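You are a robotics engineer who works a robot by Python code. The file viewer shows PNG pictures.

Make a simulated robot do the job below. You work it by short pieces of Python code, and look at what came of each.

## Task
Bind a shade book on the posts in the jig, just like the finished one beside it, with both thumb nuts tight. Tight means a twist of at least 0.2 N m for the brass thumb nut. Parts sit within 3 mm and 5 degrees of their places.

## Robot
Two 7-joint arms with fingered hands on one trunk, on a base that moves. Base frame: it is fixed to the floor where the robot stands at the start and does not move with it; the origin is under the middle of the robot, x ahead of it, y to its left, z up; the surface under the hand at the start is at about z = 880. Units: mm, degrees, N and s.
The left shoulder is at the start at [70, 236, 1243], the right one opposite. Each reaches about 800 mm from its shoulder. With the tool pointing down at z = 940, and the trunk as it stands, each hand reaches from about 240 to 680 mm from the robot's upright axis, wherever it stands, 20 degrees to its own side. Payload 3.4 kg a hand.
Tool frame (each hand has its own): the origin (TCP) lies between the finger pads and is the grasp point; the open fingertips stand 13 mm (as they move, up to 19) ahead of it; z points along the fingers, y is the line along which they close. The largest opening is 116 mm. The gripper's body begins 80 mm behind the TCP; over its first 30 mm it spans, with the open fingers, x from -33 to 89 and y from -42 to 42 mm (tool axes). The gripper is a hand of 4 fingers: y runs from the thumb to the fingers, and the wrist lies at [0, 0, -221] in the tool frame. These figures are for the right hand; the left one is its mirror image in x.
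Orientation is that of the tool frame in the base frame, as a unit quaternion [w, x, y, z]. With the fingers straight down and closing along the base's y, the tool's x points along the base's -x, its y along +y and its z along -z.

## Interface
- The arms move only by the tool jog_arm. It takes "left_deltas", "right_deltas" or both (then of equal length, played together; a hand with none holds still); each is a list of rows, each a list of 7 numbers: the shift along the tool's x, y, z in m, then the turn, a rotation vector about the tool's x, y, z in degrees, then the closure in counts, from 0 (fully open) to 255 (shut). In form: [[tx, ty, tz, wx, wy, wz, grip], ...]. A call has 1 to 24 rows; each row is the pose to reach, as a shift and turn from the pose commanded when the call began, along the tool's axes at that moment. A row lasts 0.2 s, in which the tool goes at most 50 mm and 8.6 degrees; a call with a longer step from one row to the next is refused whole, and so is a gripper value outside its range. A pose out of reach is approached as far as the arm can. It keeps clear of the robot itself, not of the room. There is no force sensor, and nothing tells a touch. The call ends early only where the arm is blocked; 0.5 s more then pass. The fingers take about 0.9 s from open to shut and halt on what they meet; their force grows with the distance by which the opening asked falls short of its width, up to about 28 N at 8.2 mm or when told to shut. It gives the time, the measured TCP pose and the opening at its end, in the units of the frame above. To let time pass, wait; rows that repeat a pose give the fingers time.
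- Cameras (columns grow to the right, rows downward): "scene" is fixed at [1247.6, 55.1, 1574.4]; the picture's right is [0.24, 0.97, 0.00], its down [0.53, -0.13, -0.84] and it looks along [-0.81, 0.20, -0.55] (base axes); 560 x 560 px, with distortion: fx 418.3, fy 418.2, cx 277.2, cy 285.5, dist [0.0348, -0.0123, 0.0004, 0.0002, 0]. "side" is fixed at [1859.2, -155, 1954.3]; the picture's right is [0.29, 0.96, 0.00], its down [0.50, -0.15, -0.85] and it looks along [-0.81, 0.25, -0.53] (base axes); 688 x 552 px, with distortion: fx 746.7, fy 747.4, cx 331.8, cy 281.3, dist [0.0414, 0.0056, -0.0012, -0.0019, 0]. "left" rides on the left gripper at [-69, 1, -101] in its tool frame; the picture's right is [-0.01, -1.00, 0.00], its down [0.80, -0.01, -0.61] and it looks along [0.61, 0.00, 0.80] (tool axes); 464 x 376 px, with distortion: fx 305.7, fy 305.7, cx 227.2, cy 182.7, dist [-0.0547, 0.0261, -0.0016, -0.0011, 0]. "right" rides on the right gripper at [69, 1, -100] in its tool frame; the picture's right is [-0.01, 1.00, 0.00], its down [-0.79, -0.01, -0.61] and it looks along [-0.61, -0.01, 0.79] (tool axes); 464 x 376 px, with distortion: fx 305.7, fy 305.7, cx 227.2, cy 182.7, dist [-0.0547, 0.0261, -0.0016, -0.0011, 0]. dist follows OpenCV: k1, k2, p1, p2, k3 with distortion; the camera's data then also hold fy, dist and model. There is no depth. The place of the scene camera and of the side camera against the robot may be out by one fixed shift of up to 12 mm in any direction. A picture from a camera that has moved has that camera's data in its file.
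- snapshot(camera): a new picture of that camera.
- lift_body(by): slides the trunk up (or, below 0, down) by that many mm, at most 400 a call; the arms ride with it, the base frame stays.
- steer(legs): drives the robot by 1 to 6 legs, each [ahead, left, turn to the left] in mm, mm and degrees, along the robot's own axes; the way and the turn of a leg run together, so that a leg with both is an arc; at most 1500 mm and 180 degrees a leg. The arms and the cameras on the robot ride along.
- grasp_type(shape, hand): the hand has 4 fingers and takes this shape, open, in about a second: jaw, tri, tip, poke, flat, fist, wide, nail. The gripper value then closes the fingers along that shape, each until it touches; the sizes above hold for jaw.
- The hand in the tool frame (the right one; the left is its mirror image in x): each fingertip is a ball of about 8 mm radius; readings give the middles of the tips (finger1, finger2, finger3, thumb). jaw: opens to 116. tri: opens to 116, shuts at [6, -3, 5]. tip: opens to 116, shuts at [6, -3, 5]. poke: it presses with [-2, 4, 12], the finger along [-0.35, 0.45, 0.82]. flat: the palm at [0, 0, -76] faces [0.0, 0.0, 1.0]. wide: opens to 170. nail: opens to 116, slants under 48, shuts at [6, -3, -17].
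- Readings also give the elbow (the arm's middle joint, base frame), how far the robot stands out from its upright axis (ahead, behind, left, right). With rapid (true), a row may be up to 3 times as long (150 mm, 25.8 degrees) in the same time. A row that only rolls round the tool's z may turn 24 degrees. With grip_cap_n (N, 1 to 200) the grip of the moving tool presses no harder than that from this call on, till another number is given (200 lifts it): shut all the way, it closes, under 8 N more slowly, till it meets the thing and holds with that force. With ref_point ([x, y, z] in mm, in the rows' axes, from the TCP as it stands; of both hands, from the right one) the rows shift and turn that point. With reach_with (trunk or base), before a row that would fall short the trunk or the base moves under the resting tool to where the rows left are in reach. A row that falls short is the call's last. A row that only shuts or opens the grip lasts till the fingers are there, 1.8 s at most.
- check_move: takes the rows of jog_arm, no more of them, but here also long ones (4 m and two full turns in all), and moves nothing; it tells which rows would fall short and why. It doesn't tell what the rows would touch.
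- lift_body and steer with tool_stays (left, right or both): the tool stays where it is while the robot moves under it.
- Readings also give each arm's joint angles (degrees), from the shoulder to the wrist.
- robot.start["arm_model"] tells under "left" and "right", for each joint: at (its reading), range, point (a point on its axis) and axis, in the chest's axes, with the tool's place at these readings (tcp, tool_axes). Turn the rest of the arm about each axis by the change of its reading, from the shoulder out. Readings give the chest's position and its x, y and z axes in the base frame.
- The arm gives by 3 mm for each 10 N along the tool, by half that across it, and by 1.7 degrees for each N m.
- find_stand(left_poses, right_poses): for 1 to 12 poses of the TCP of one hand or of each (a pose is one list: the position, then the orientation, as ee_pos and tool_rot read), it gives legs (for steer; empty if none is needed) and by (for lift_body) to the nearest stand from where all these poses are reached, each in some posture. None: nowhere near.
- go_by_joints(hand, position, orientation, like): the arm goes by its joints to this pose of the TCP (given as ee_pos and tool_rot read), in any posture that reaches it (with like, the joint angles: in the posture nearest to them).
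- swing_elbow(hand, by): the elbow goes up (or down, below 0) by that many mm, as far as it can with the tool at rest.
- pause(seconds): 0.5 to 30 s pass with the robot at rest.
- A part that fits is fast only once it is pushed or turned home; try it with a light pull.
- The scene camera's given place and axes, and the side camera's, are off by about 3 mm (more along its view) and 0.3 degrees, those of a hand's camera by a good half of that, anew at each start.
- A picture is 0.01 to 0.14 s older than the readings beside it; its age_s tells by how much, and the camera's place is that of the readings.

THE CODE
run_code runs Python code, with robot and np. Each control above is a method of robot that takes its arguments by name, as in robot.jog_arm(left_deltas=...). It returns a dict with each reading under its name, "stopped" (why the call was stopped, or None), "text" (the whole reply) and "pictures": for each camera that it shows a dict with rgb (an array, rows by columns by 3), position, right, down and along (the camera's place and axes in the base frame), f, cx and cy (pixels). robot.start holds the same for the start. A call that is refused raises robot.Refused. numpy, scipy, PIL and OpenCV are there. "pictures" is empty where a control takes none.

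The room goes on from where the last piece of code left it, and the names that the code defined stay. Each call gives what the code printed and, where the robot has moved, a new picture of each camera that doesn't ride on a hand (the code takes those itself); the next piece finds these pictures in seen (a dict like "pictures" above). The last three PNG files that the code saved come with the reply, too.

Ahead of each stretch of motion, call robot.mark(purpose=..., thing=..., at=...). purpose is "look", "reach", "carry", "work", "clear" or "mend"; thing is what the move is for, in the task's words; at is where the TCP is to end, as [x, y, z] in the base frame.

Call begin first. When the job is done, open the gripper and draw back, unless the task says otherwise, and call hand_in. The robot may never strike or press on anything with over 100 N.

Request:
begin()

```text
The code runs in /workdir/runs/start0.
t: 0.0
left_ee_pos: [298.7, 391.2, 1218.6]
left_tool_rot: [-0.001, -0.001, 1.0, -0.001]
left_opening: 116.0
left_shape: jaw
left_fingertips: [[-19.2, 65.7, 4.7], [18.3, 66.3, 5.2], [19.3, -65.9, 5.3], [-18.3, -65.9, 5.4]]
left_joint angles: [37.7, 118.3, -10.6, 120.6, -54.8, 102.5, -67.5]
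left_elbow: [13.7, 479.4, 1357.6]
right_ee_pos: [410.3, 30.0, 1178.4]
right_tool_rot: [-0.001, 0.001, 1.0, 0.0]
right_opening: 115.8
right_shape: jaw
right_fingertips: [[19.8, 65.9, 5.4], [-19.5, 65.9, 5.0], [-19.5, -66.0, 5.9], [18.9, -65.6, 5.8]]
right_joint angles: [92.9, 6.0, -65.1, 87.4, 91.9, -115.2, -7.5]
right_elbow: [342.4, -239.3, 1266.0]
trunk travel left (down, up): [-750.0, 190.0]
robot x, y, heading: [1.4, -0.5, -0.1]
stands out: [450.0, 263.0, 556.0, 303.0]
chest position: [2.4, 1.4, 1243.8]
chest axes: [[1.0, 0.0, -0.002], [0.0, 1.0, -0.0015], [0.002, 0.0015, 1.0]]
at 0 s; pictures: scene, side
```

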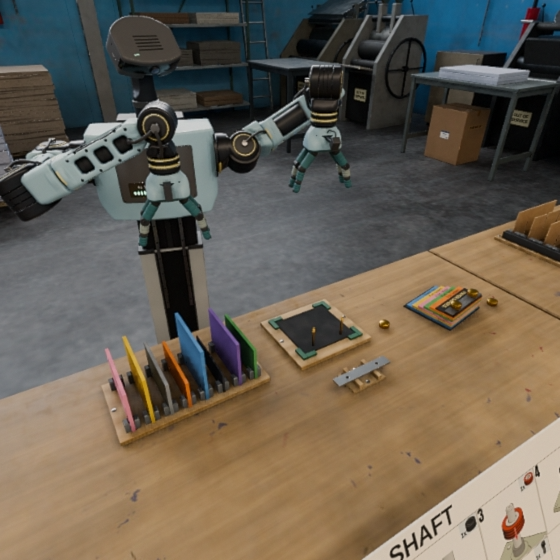

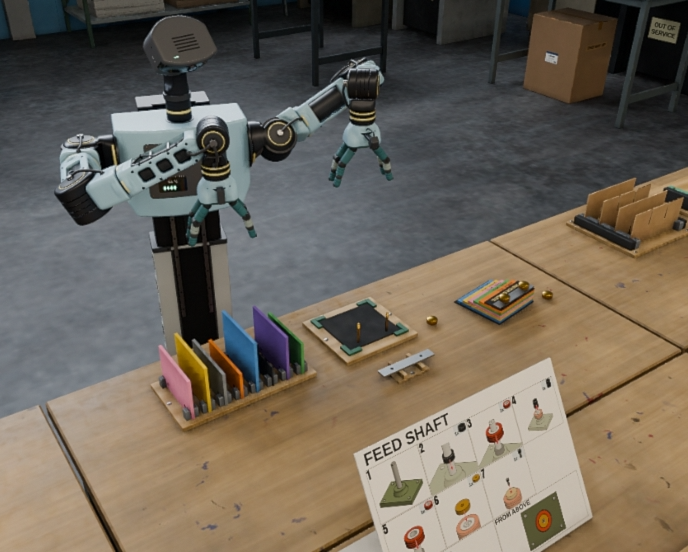

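```python
import numpy as np, cv2
from PIL import Image
print(robot.start.keys())
for k,v in robot.start.items():
    if k not in ('pictures',): print(k, v)
pics=robot.start['pictures']
for c,p in pics.items():
    print(c,{k:v for k,v in p.items() if k!='rgb'})
def crop(p,box,s,name):
    im=Image.fromarray(p['rgb']).crop(box)
    im=im.resize((im.width*s,im.height*s),Image.BICUBIC); im.save(name)
crop(pics['scene'],(240,260,520,420),5,'a.png')
crop(pics['side'],(280,250,580,400),5,'b.png')
r=robot.snapshot(camera='left'); print(r.keys()); L0=r['pictures']['left']
r=robot.snapshot(camera='right'); R0=r['pictures']['right']
Image.fromarray(np.hstack([L0['rgb'],R0['rgb']])).resize((464*4,376*2),Image.BICUBIC).save('c.png')
print({k:v for k,v in L0.items() if k!='rgb'})
print({k:v for k,v in R0.items() if k!='rgb'})
```

```text
dict_keys(['stopped', 'text', 't', 'left_ee_pos', 'left_tool_rot', 'left_opening', 'left_shape', 'left_fingertips', 'left_joint angles', 'left_elbow', 'right_ee_pos', 'right_tool_rot', 'right_opening', 'right_shape', 'right_fingertips', 'right_joint angles', 'right_elbow', 'trunk travel left (down, up)', 'robot x, y, heading', 'stands out', 'chest position', 'chest axes', 'pictures', 'arm_model'])
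stopped None
text t: 0.0
left_ee_pos: [298.7, 391.2, 1218.6]
left_tool_rot: [-0.001, -0.001, 1.0, -0.001]
left_opening: 116.0
left_shape: jaw
left_fingertips: [[-19.2, 65.7, 4.7], [18.3, 66.3, 5.2], [19.3, -65.9, 5.3], [-18.3, -65.9, 5.4]]
left_joint angles: [37.7, 118.3, -10.6, 120.6, -54.8, 102.5, -67.5]
left_elbow: [13.7, 479.4, 1357.6]
right_ee_pos: [410.3, 30.0, 1178.4]
right_tool_rot: [-0.001, 0.001, 1.0, 0.0]
right_opening: 115.8
right_shape: jaw
right_fingertips: [[19.8, 65.9, 5.4], [-19.5, 65.9, 5.0], [-19.5, -66.0, 5.9], [18.9, -65.6, 5.8]]
right_joint angles: [92.9, 6.0, -65.1, 87.4, 91.9, -115.2, -7.5]
right_elbow: [342.4, -239.3, 1266.0]
trunk travel left (down, up): [-750.0, 190.0]
robot x, y, heading: [1.4, -0.5, -0.1]
stands out: [450.0, 263.0, 556.0, 303.0]
chest position: [2.4, 1.4, 1243.8]
chest axes: [[1.0, 0.0, -0.002], [0.0, 1.0, -0.0015], [0.002, 0.0015, 1.0]]
t 0.0
left_ee_pos [298.7, 391.2, 1218.6]
left_tool_rot [-0.001, -0.001, 1.0, -0.001]
left_opening 116.0
left_shape jaw
left_fingertips [[-19.2, 65.7, 4.7], [18.3, 66.3, 5.2], [19.3, -65.9, 5.3], [-18.3, -65.9, 5.4]]
left_joint angles [37.7, 118.3, -10.6, 120.6, -54.8, 102.5, -67.5]
left_elbow [13.7, 479.4, 1357.6]
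right_ee_pos [410.3, 30.0, 1178.4]
right_tool_rot [-0.001, 0.001, 1.0, 0.0]
right_opening 115.8
right_shape jaw
right_fingertips [[19.8, 65.9, 5.4], [-19.5, 65.9, 5.0], [-19.5, -66.0, 5.9], [18.9, -65.6, 5.8]]
right_joint angles [92.9, 6.0, -65.1, 87.4, 91.9, -115.2, -7.5]
right_elbow [342.4, -239.3, 1266.0]
trunk travel left (down, up) [-750.0, 190.0]
robot x, y, heading [1.4, -0.5, -0.1]
stands out [450.0, 263.0, 556.0, 303.0]
chest position [2.4, 1.4, 1243.8]
chest axes [[1.0, 0.0, -0.002], [0.0, 1.0, -0.0015], [0.002, 0.0015, 1.0]]
arm_model {'left': {'at': [37.72, 118.25, -10.58, 120.64, -54.8, 102.46, -67.48], 'range': [[-66.0, 170.0], [-23.0, 147.0], [-147.0, 147.0], [2.0, 144.0], [-164.0, 164.0], [-115.0, 115.0], [-172.0, 172.0]], 'point': [[67.5, 167.3, 0.5], [67.5, 234.2, 0.6], [43.7, 306.4, 31.4], [13.2, 477.4, 116.8], [106.4, 464.0, 154.2], [292.4, 386.8, 199.1], [292.6, 386.9, 144.1]], 'axis': [[0.0, -1.0, -0.0015], [0.7898, -0.0009, 0.6134], [0.2904, -0.8803, -0.3752], [0.3861, 0.4665, -0.7958], [-0.9013, 0.3745, -0.2177], [0.383, 0.9237, 0.003], [-0.003, -0.002, 1.0]], 'slides': [False, False, False, False, False, False, False], 'tcp': [293.1, 387.2, -22.3], 'tool_axes': [[-1.0, 0.0001, -0.003], [0.0001, 1.0, 0.002], [0.003, 0.002, -1.0]]}, 'right': {'at': [92.87, 6.01, -65.13, 87.45, 91.92, -115.22, -7.48], 'range': [[-66.0, 170.0], [-23.0, 147.0], [-147.0, 147.0], [2.0, 144.0], [-164.0, 164.0], [-115.0, 115.0], [-172.0, 172.0]], 'point': [[67.5, -171.1, 0.0], [67.5, -238.0, -0.1], [149.0, -246.6, 4.1], [341.2, -240.8, 26.2], [381.0, -157.9, 68.7], [405.2, 27.0, 157.1], [405.3, 27.1, 102.1]], 'axis': [[0.0, -1.0, -0.0015], [0.0521, 0.0015, -0.9986], [0.9931, -0.1049, 0.0517], [-0.0913, -0.4196, 0.9031], [0.1172, 0.8961, 0.4282], [0.9914, -0.1307, 0.0023],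 [0.0026, 0.0021, -1.0]], 'slides': [False, False, False, False, False, False, False], 'tcp': [405.7, 27.4, -64.3], 'tool_axes': [[-1.0, 0.0005, -0.0026], [0.0005, 1.0, 0.0021], [0.0026, 0.0021, -1.0]]}}
scene {'position': array([1247.6,   55.1, 1574.4]), 'right': array([0.2361, 0.9717, 0.    ]), 'down': array([ 0.5346, -0.1299, -0.8351]), 'along': array([-0.8115,  0.1972, -0.5502]), 'f': 418.3, 'cx': 277.2, 'cy': 285.5, 'fy': 418.2, 'dist': array([ 0.0348, -0.0123,  0.0004,  0.0002,  0.    ]), 'model': 'radial', 'age_s': 0.024}
right {'position': array([ 341.1,   30.7, 1278.3]), 'right': array([ 9.4e-03,  1.0e+00, -5.0e-04]), 'down': array([ 0.7955, -0.0071,  0.606 ]), 'along': array([ 0.606 , -0.0061, -0.7955]), 'f': 305.7, 'cx': 227.2, 'cy': 182.7, 'fy': 305.7, 'dist': array([-0.0547,  0.0261, -0.0016, -0.0011,  0.    ]), 'model': 'radial', 'age_s': 0.043}
left {'position': array([ 366.3,  391.9, 1318.3]), 'right': array([ 0.0096, -1.    ,  0.0017]), 'down': array([-0.7938, -0.0066,  0.6082]), 'along': array([-0.6081, -0.0072, -0.7939]), 'f': 305.7, 'cx': 227.2, 'cy': 182.7, 'fy': 305.7, 'dist': array([-0.0547,  0.0261, -0.0016, -0.0011,  0.    ]), 'model': 'radial', 'age_s': 0.053}
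side {'position': array([1859.2, -155. , 1954.3]), 'right': array([0.2906, 0.9568, 0.    ]), 'down': array([ 0.5024, -0.1526, -0.851 ]), 'along': array([-0.8143,  0.2473, -0.5251]), 'f': 746.7, 'cx': 331.8, 'cy': 281.3, 'fy': 747.4, 'dist': array([ 0.0414,  0.0056, -0.0012, -0.0019,  0.    ]), 'model': 'radial', 'age_s': 0.048}
dict_keys(['stopped', 'text', 'taken', 'pictures'])
{'position': array([ 366.3,  391.9, 1318.3]), 'right': array([ 0.0096, -1.    ,  0.0017]), 'down': array([-0.7938, -0.0066,  0.6082]), 'along': array([-0.6081, -0.0072, -0.7939]), 'f': 305.7, 'cx': 227.2, 'cy': 182.7, 'fy': 305.7, 'dist': array([-0.0547,  0.0261, -0.0016, -0.0011,  0.    ]), 'model': 'radial', 'age_s': 0.053}
{'position': array([ 341.1,   30.7, 1278.3]), 'right': array([ 9.4e-03,  1.0e+00, -5.0e-04]), 'down': array([ 0.7955, -0.0071,  0.606 ]), 'along': array([ 0.606 , -0.0061, -0.7955]), 'f': 305.7, 'cx': 227.2, 'cy': 182.7, 'fy': 305.7, 'dist': array([-0.0547,  0.0261, -0.0016, -0.0011,  0.    ]), 'model': 'radial', 'age_s': 0.043}
at 0 s; pictures: a.png, b.png, c.png
```

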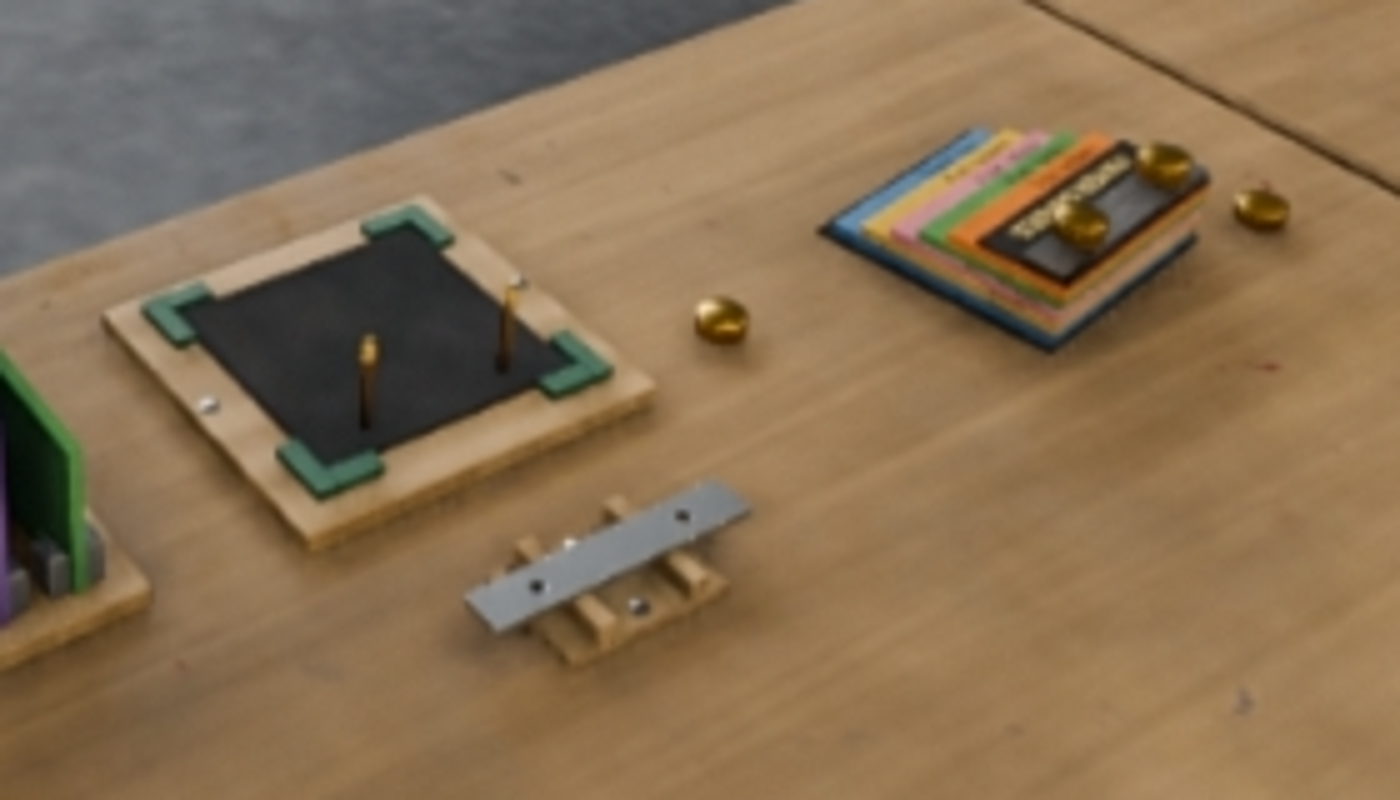

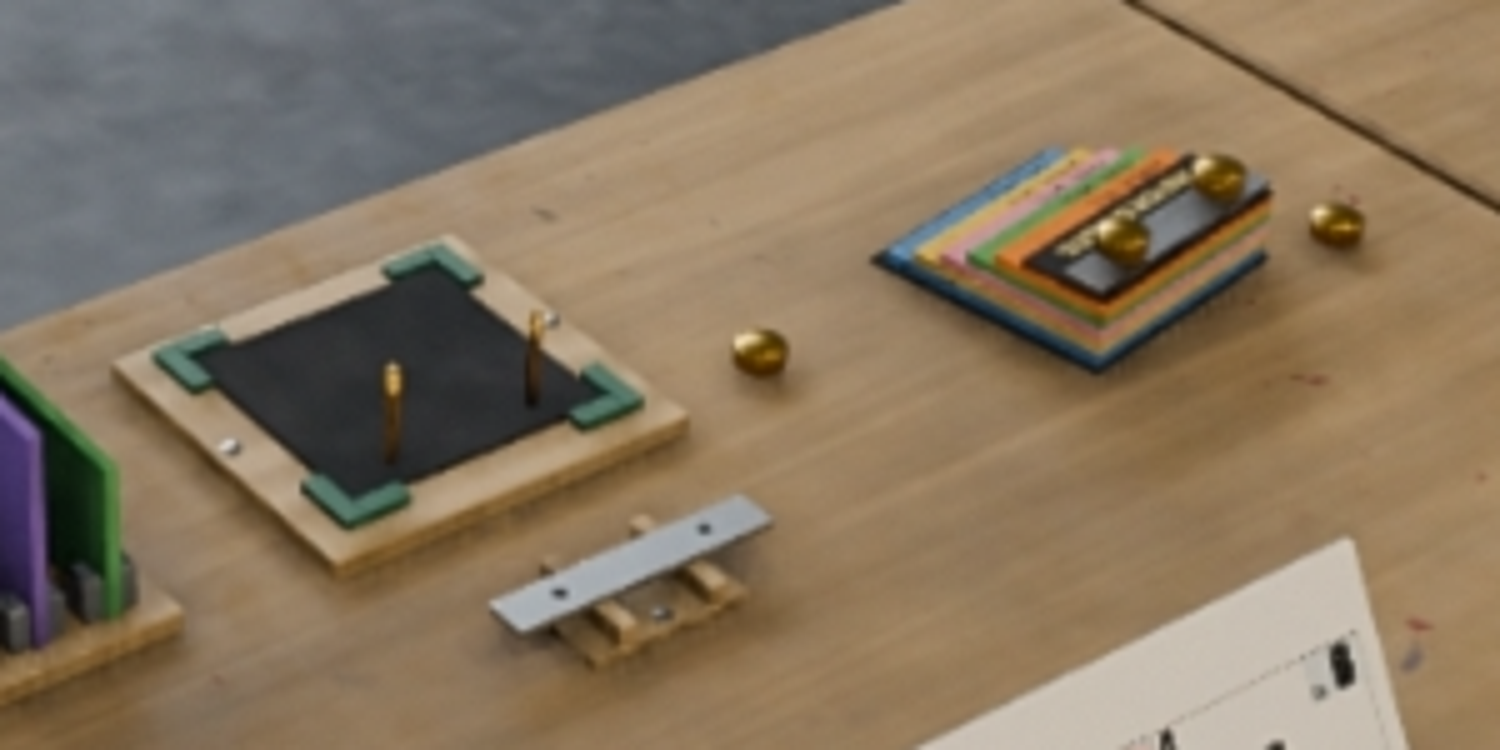

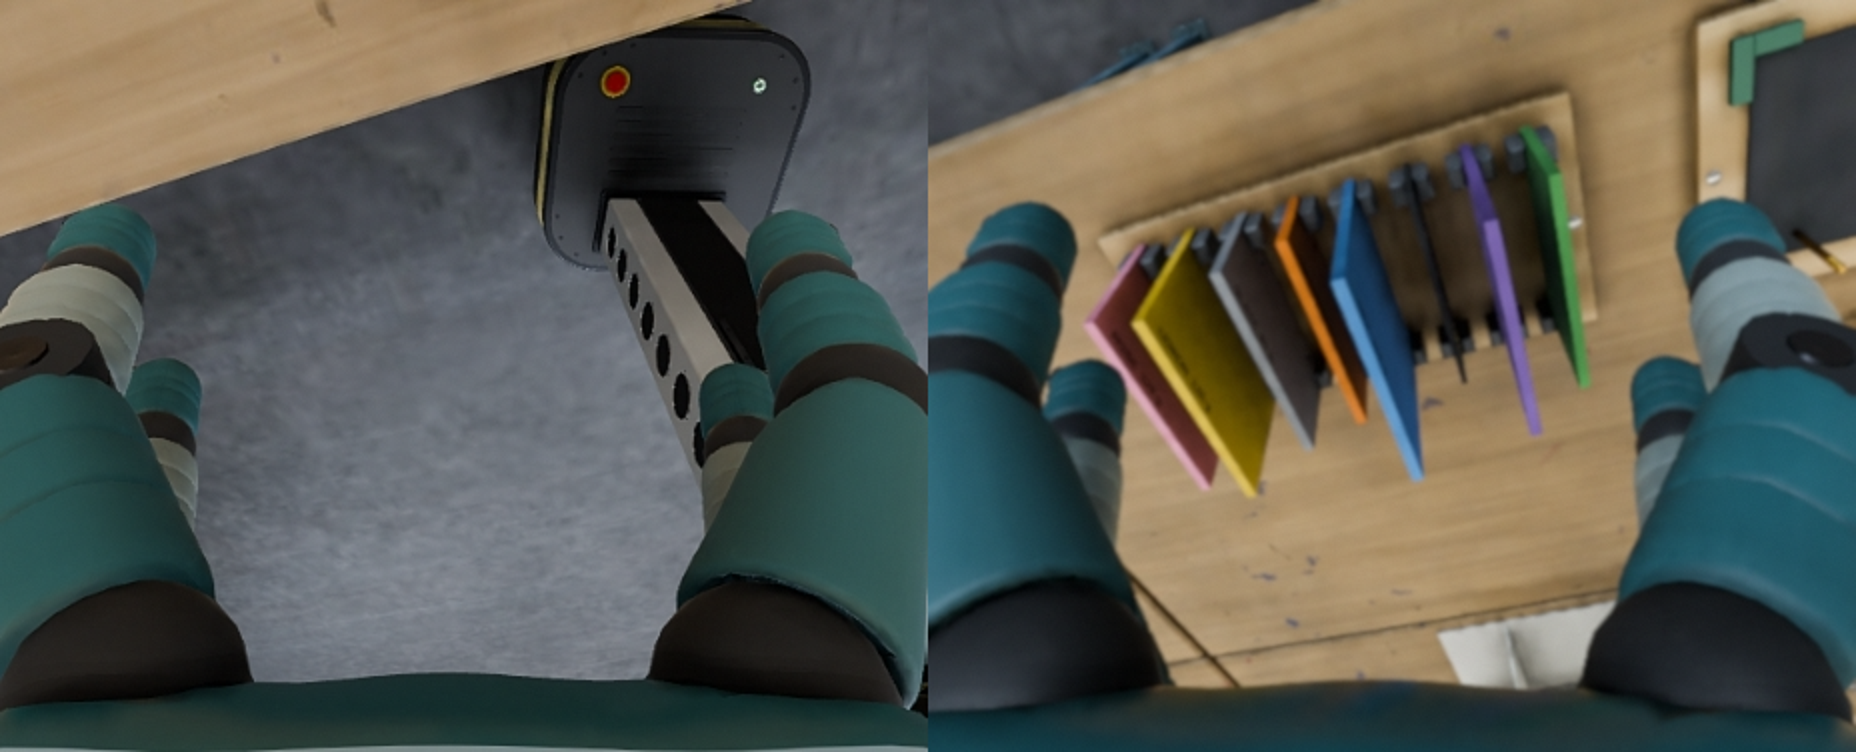

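```python
def crop(p,box,s,name=None,grid=None):
    im=Image.fromarray(p['rgb']).crop(box)
    im=im.resize((im.width*s,im.height*s),Image.LANCZOS)
    if grid:
        from PIL import ImageDraw
        d=ImageDraw.Draw(im)
        for x in range((box[0]//grid+1)*grid,box[2],grid):
            X=(x+0.5-box[0])*s; d.line([(X,0),(X,8)],fill=(255,0,0)); d.text((X+2,8),str(x),fill=(255,255,255))
        for y in range((box[1]//grid+1)*grid,box[3],grid):
            Y=(y+0.5-box[1])*s; d.line([(0,Y),(8,Y)],fill=(255,0,0)); d.text((10,Y-4),str(y),fill=(255,255,255))
    if name: im.save(name)
    return im
def avg(cam,n=8):
    ps=[robot.snapshot(camera=cam)['pictures'][cam] for i in range(n)]
    p=dict(ps[0]); p['rgb']=np.round(np.mean([q['rgb'].astype(float) for q in ps],0)).astype(np.uint8); return p
S0=avg('scene'); D0=avg('side'); R0=avg('right')
crop(S0,(90,295,280,455),7,'a.png',10)
crop(D0,(140,290,330,440),7,'b.png',10)
crop(R0,(70,30,350,260),5,'c.png',10)
```

```text
at 0 s; pictures: a.png, b.png, c.png
```

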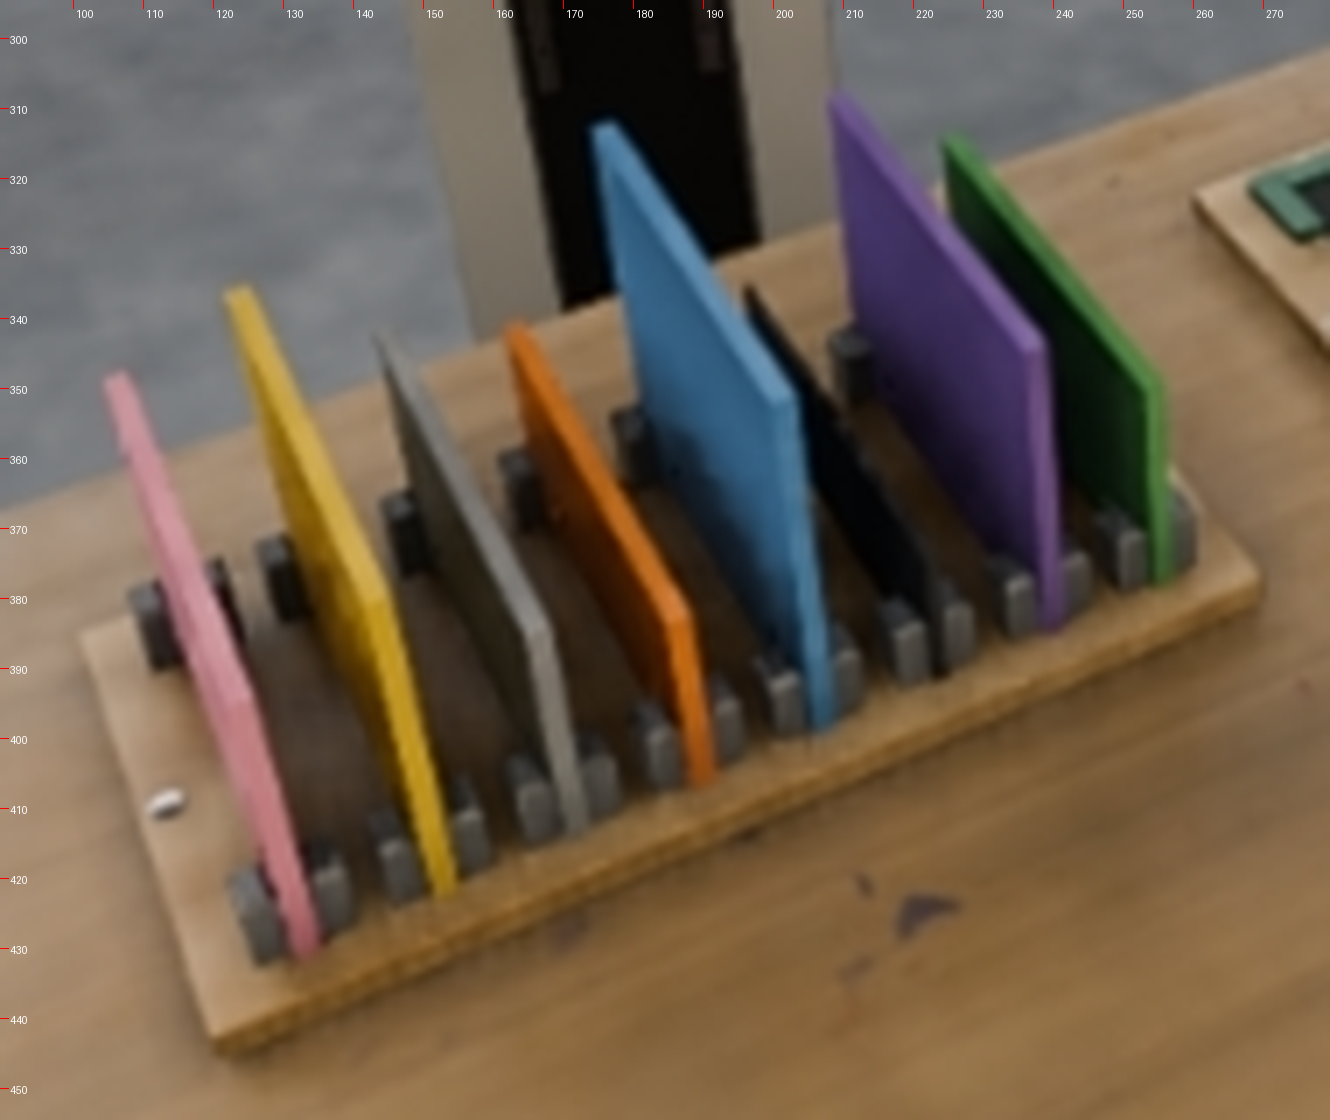

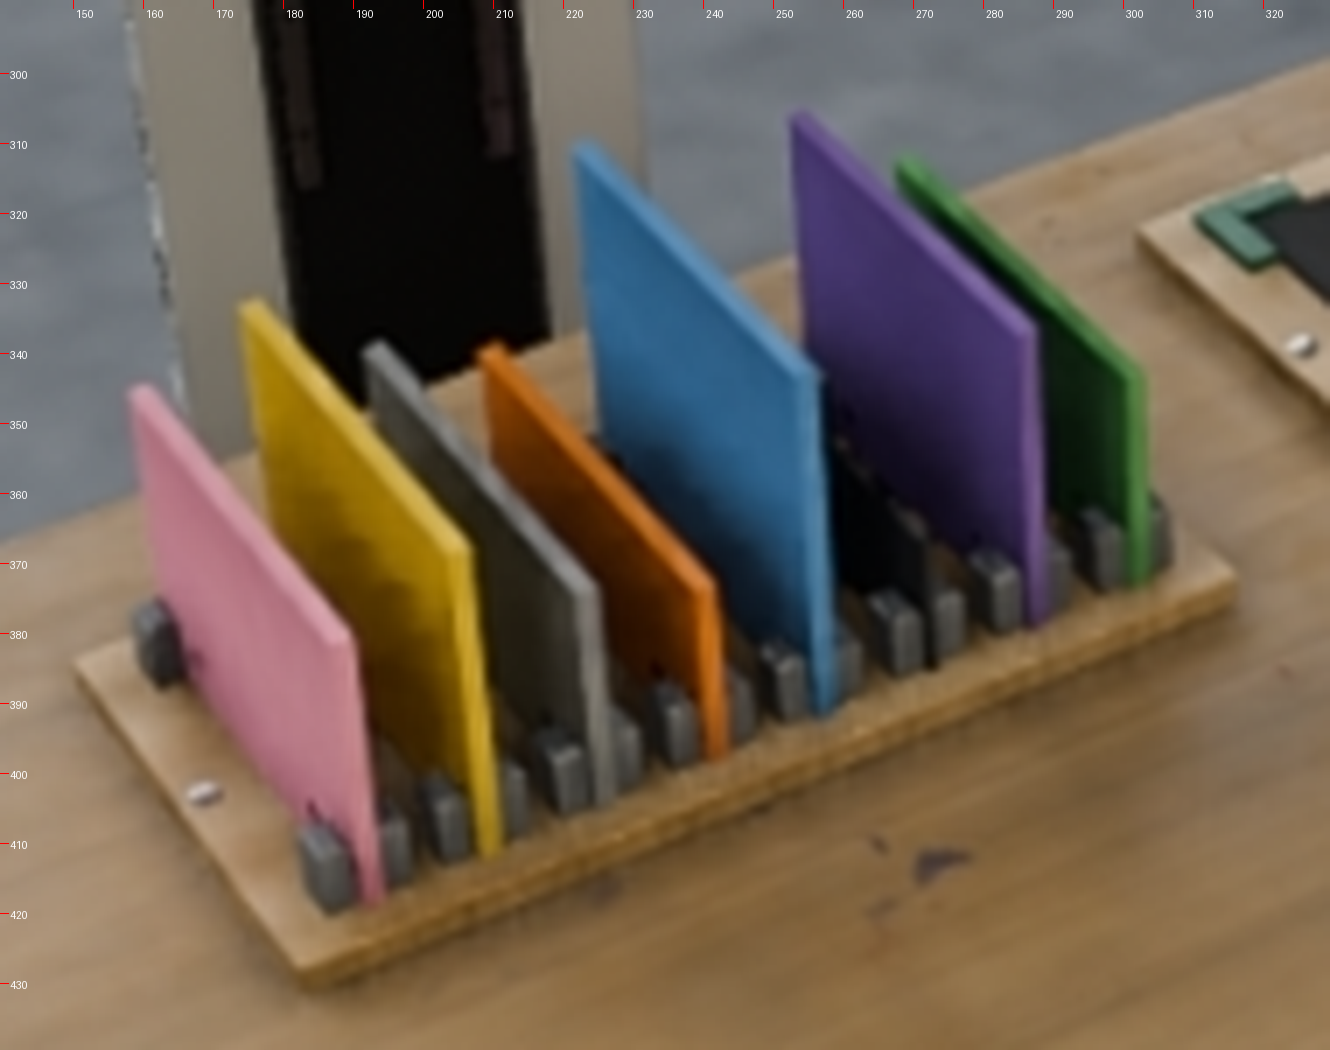

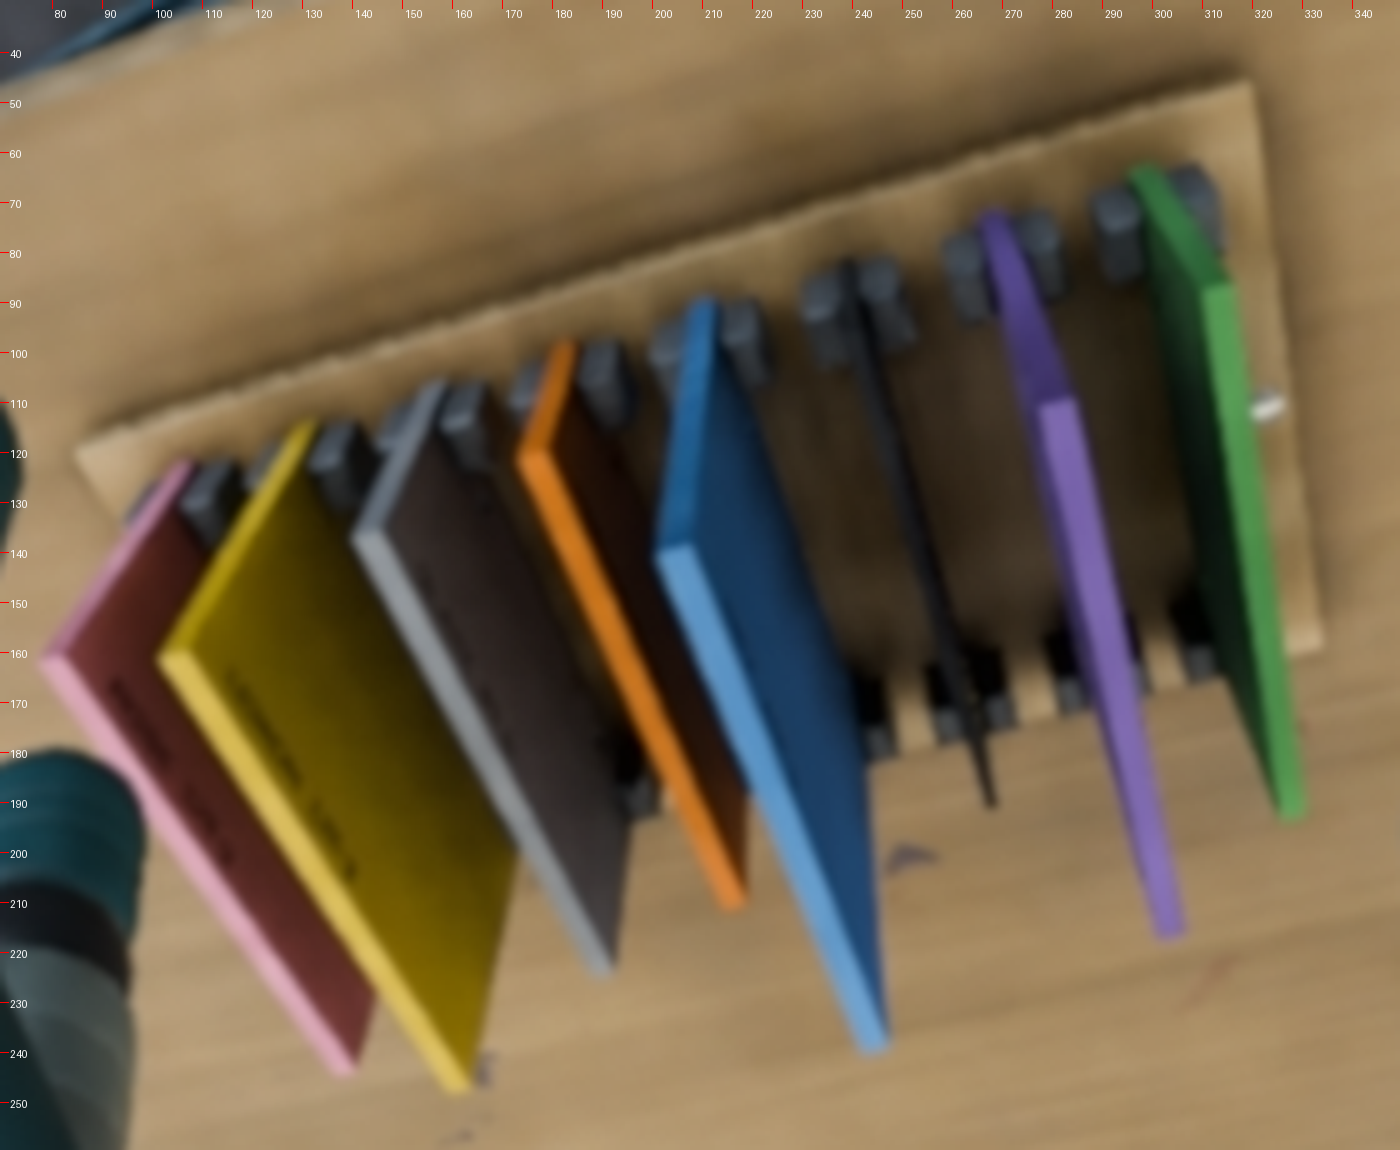

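```python
crop(S0,(395,275,510,340),13,'a.png',5)
crop(D0,(445,268,560,333),13,'b.png',5)
crop(S0,(255,290,400,400),10,'c.png',5)
```

```text
at 0 s; pictures: a.png, b.png, c.png
```

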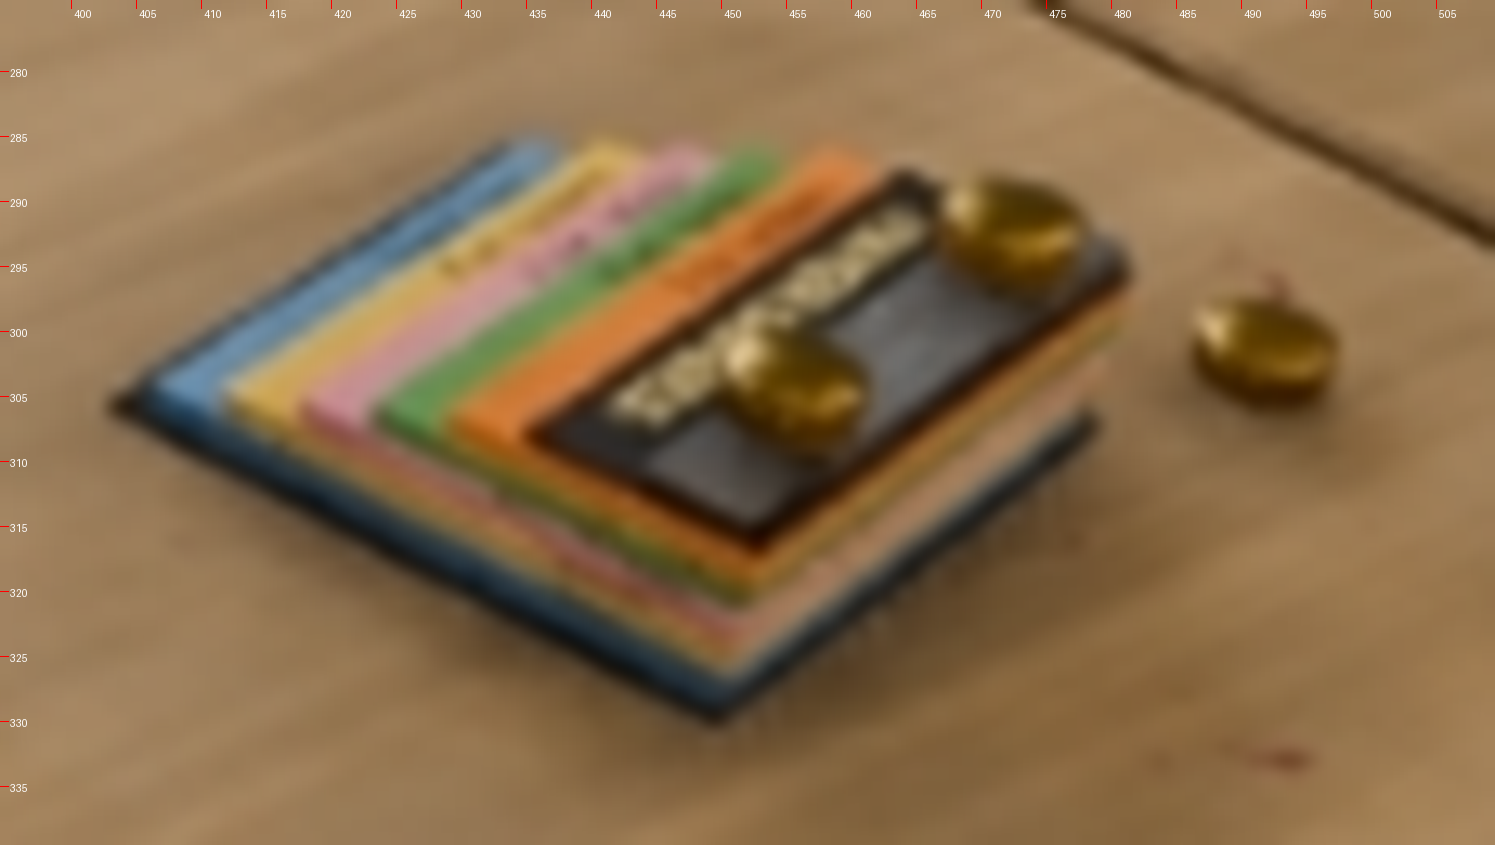

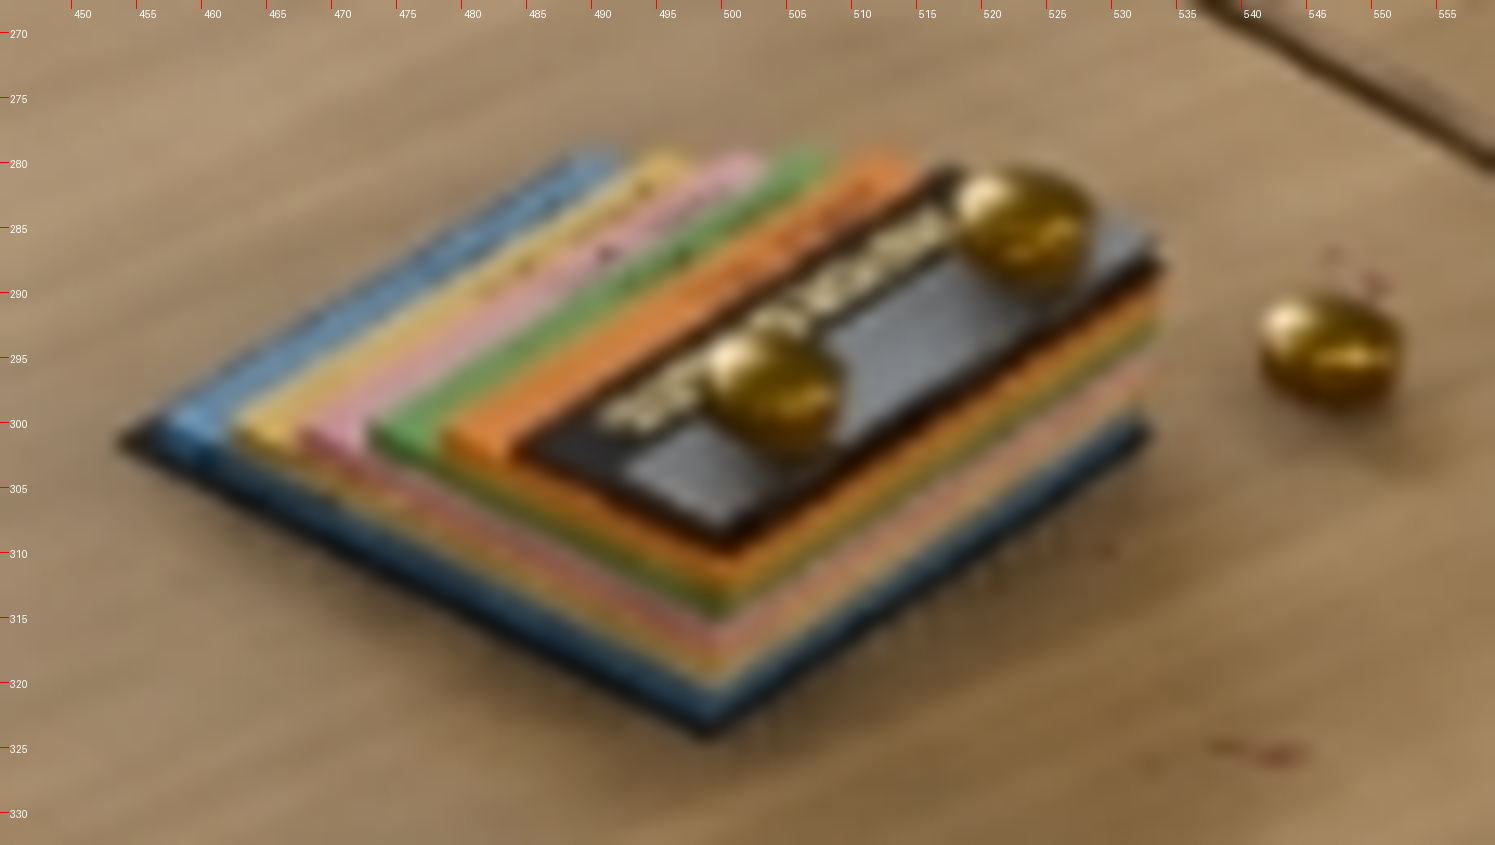

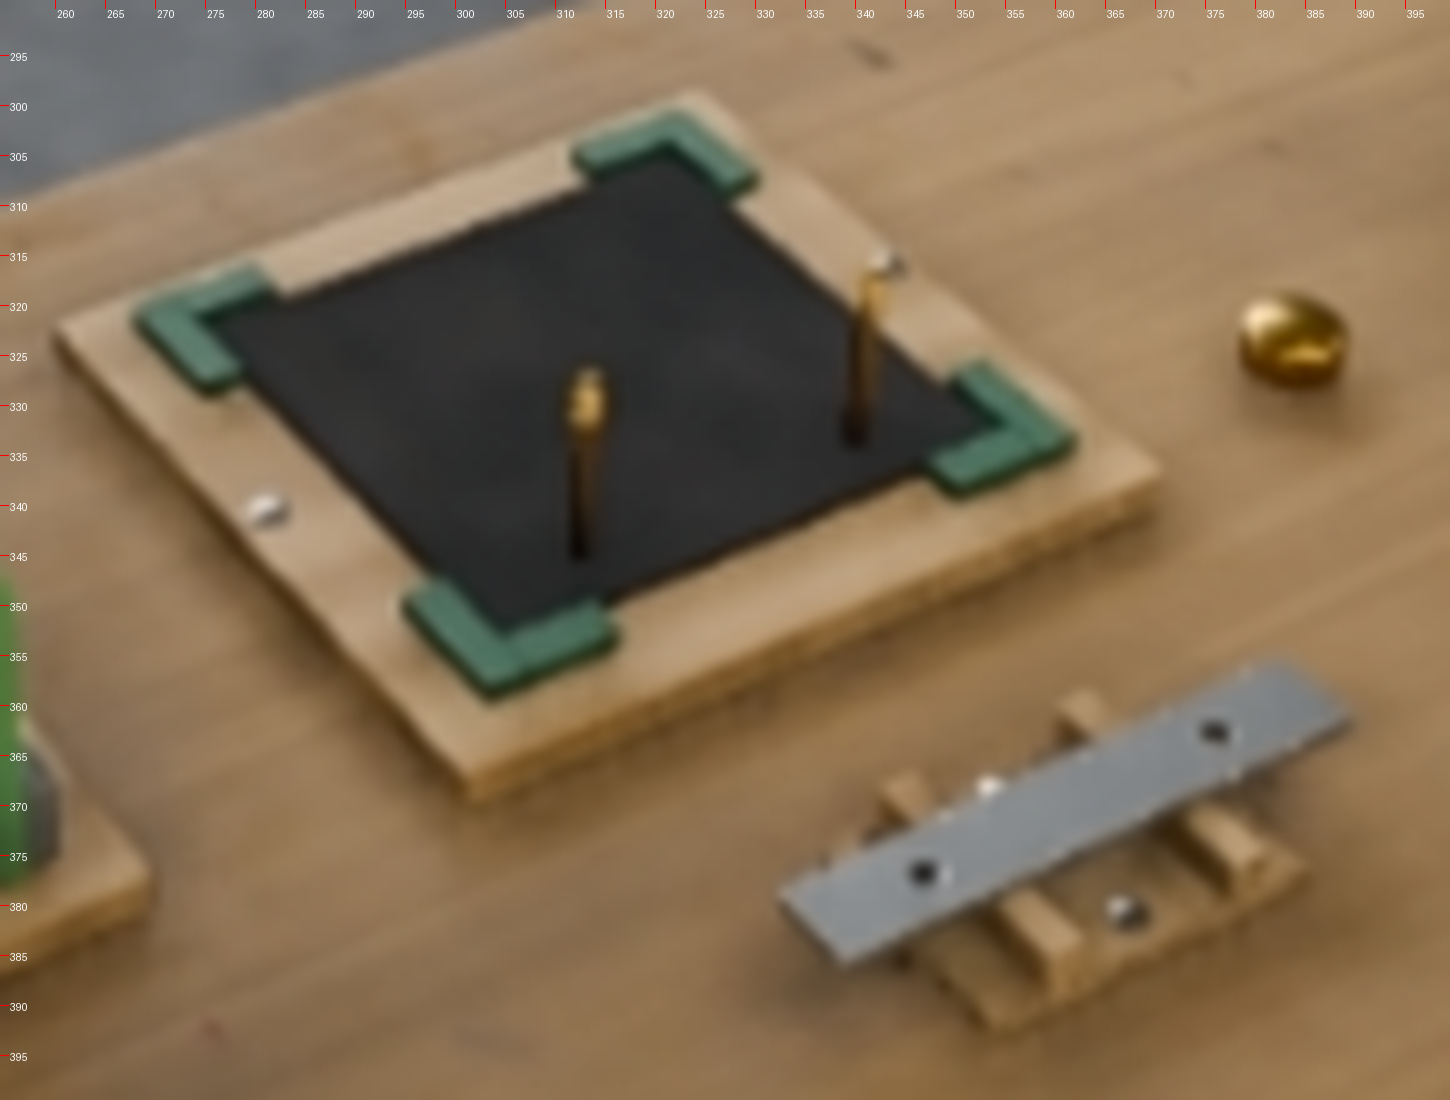

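```python
crop(D0,(298,288,443,398),10,'a.png',5)
crop(R0,(364,0,464,160),8,'b.png',5)
```

```text
at 0 s; pictures: a.png, b.png
```

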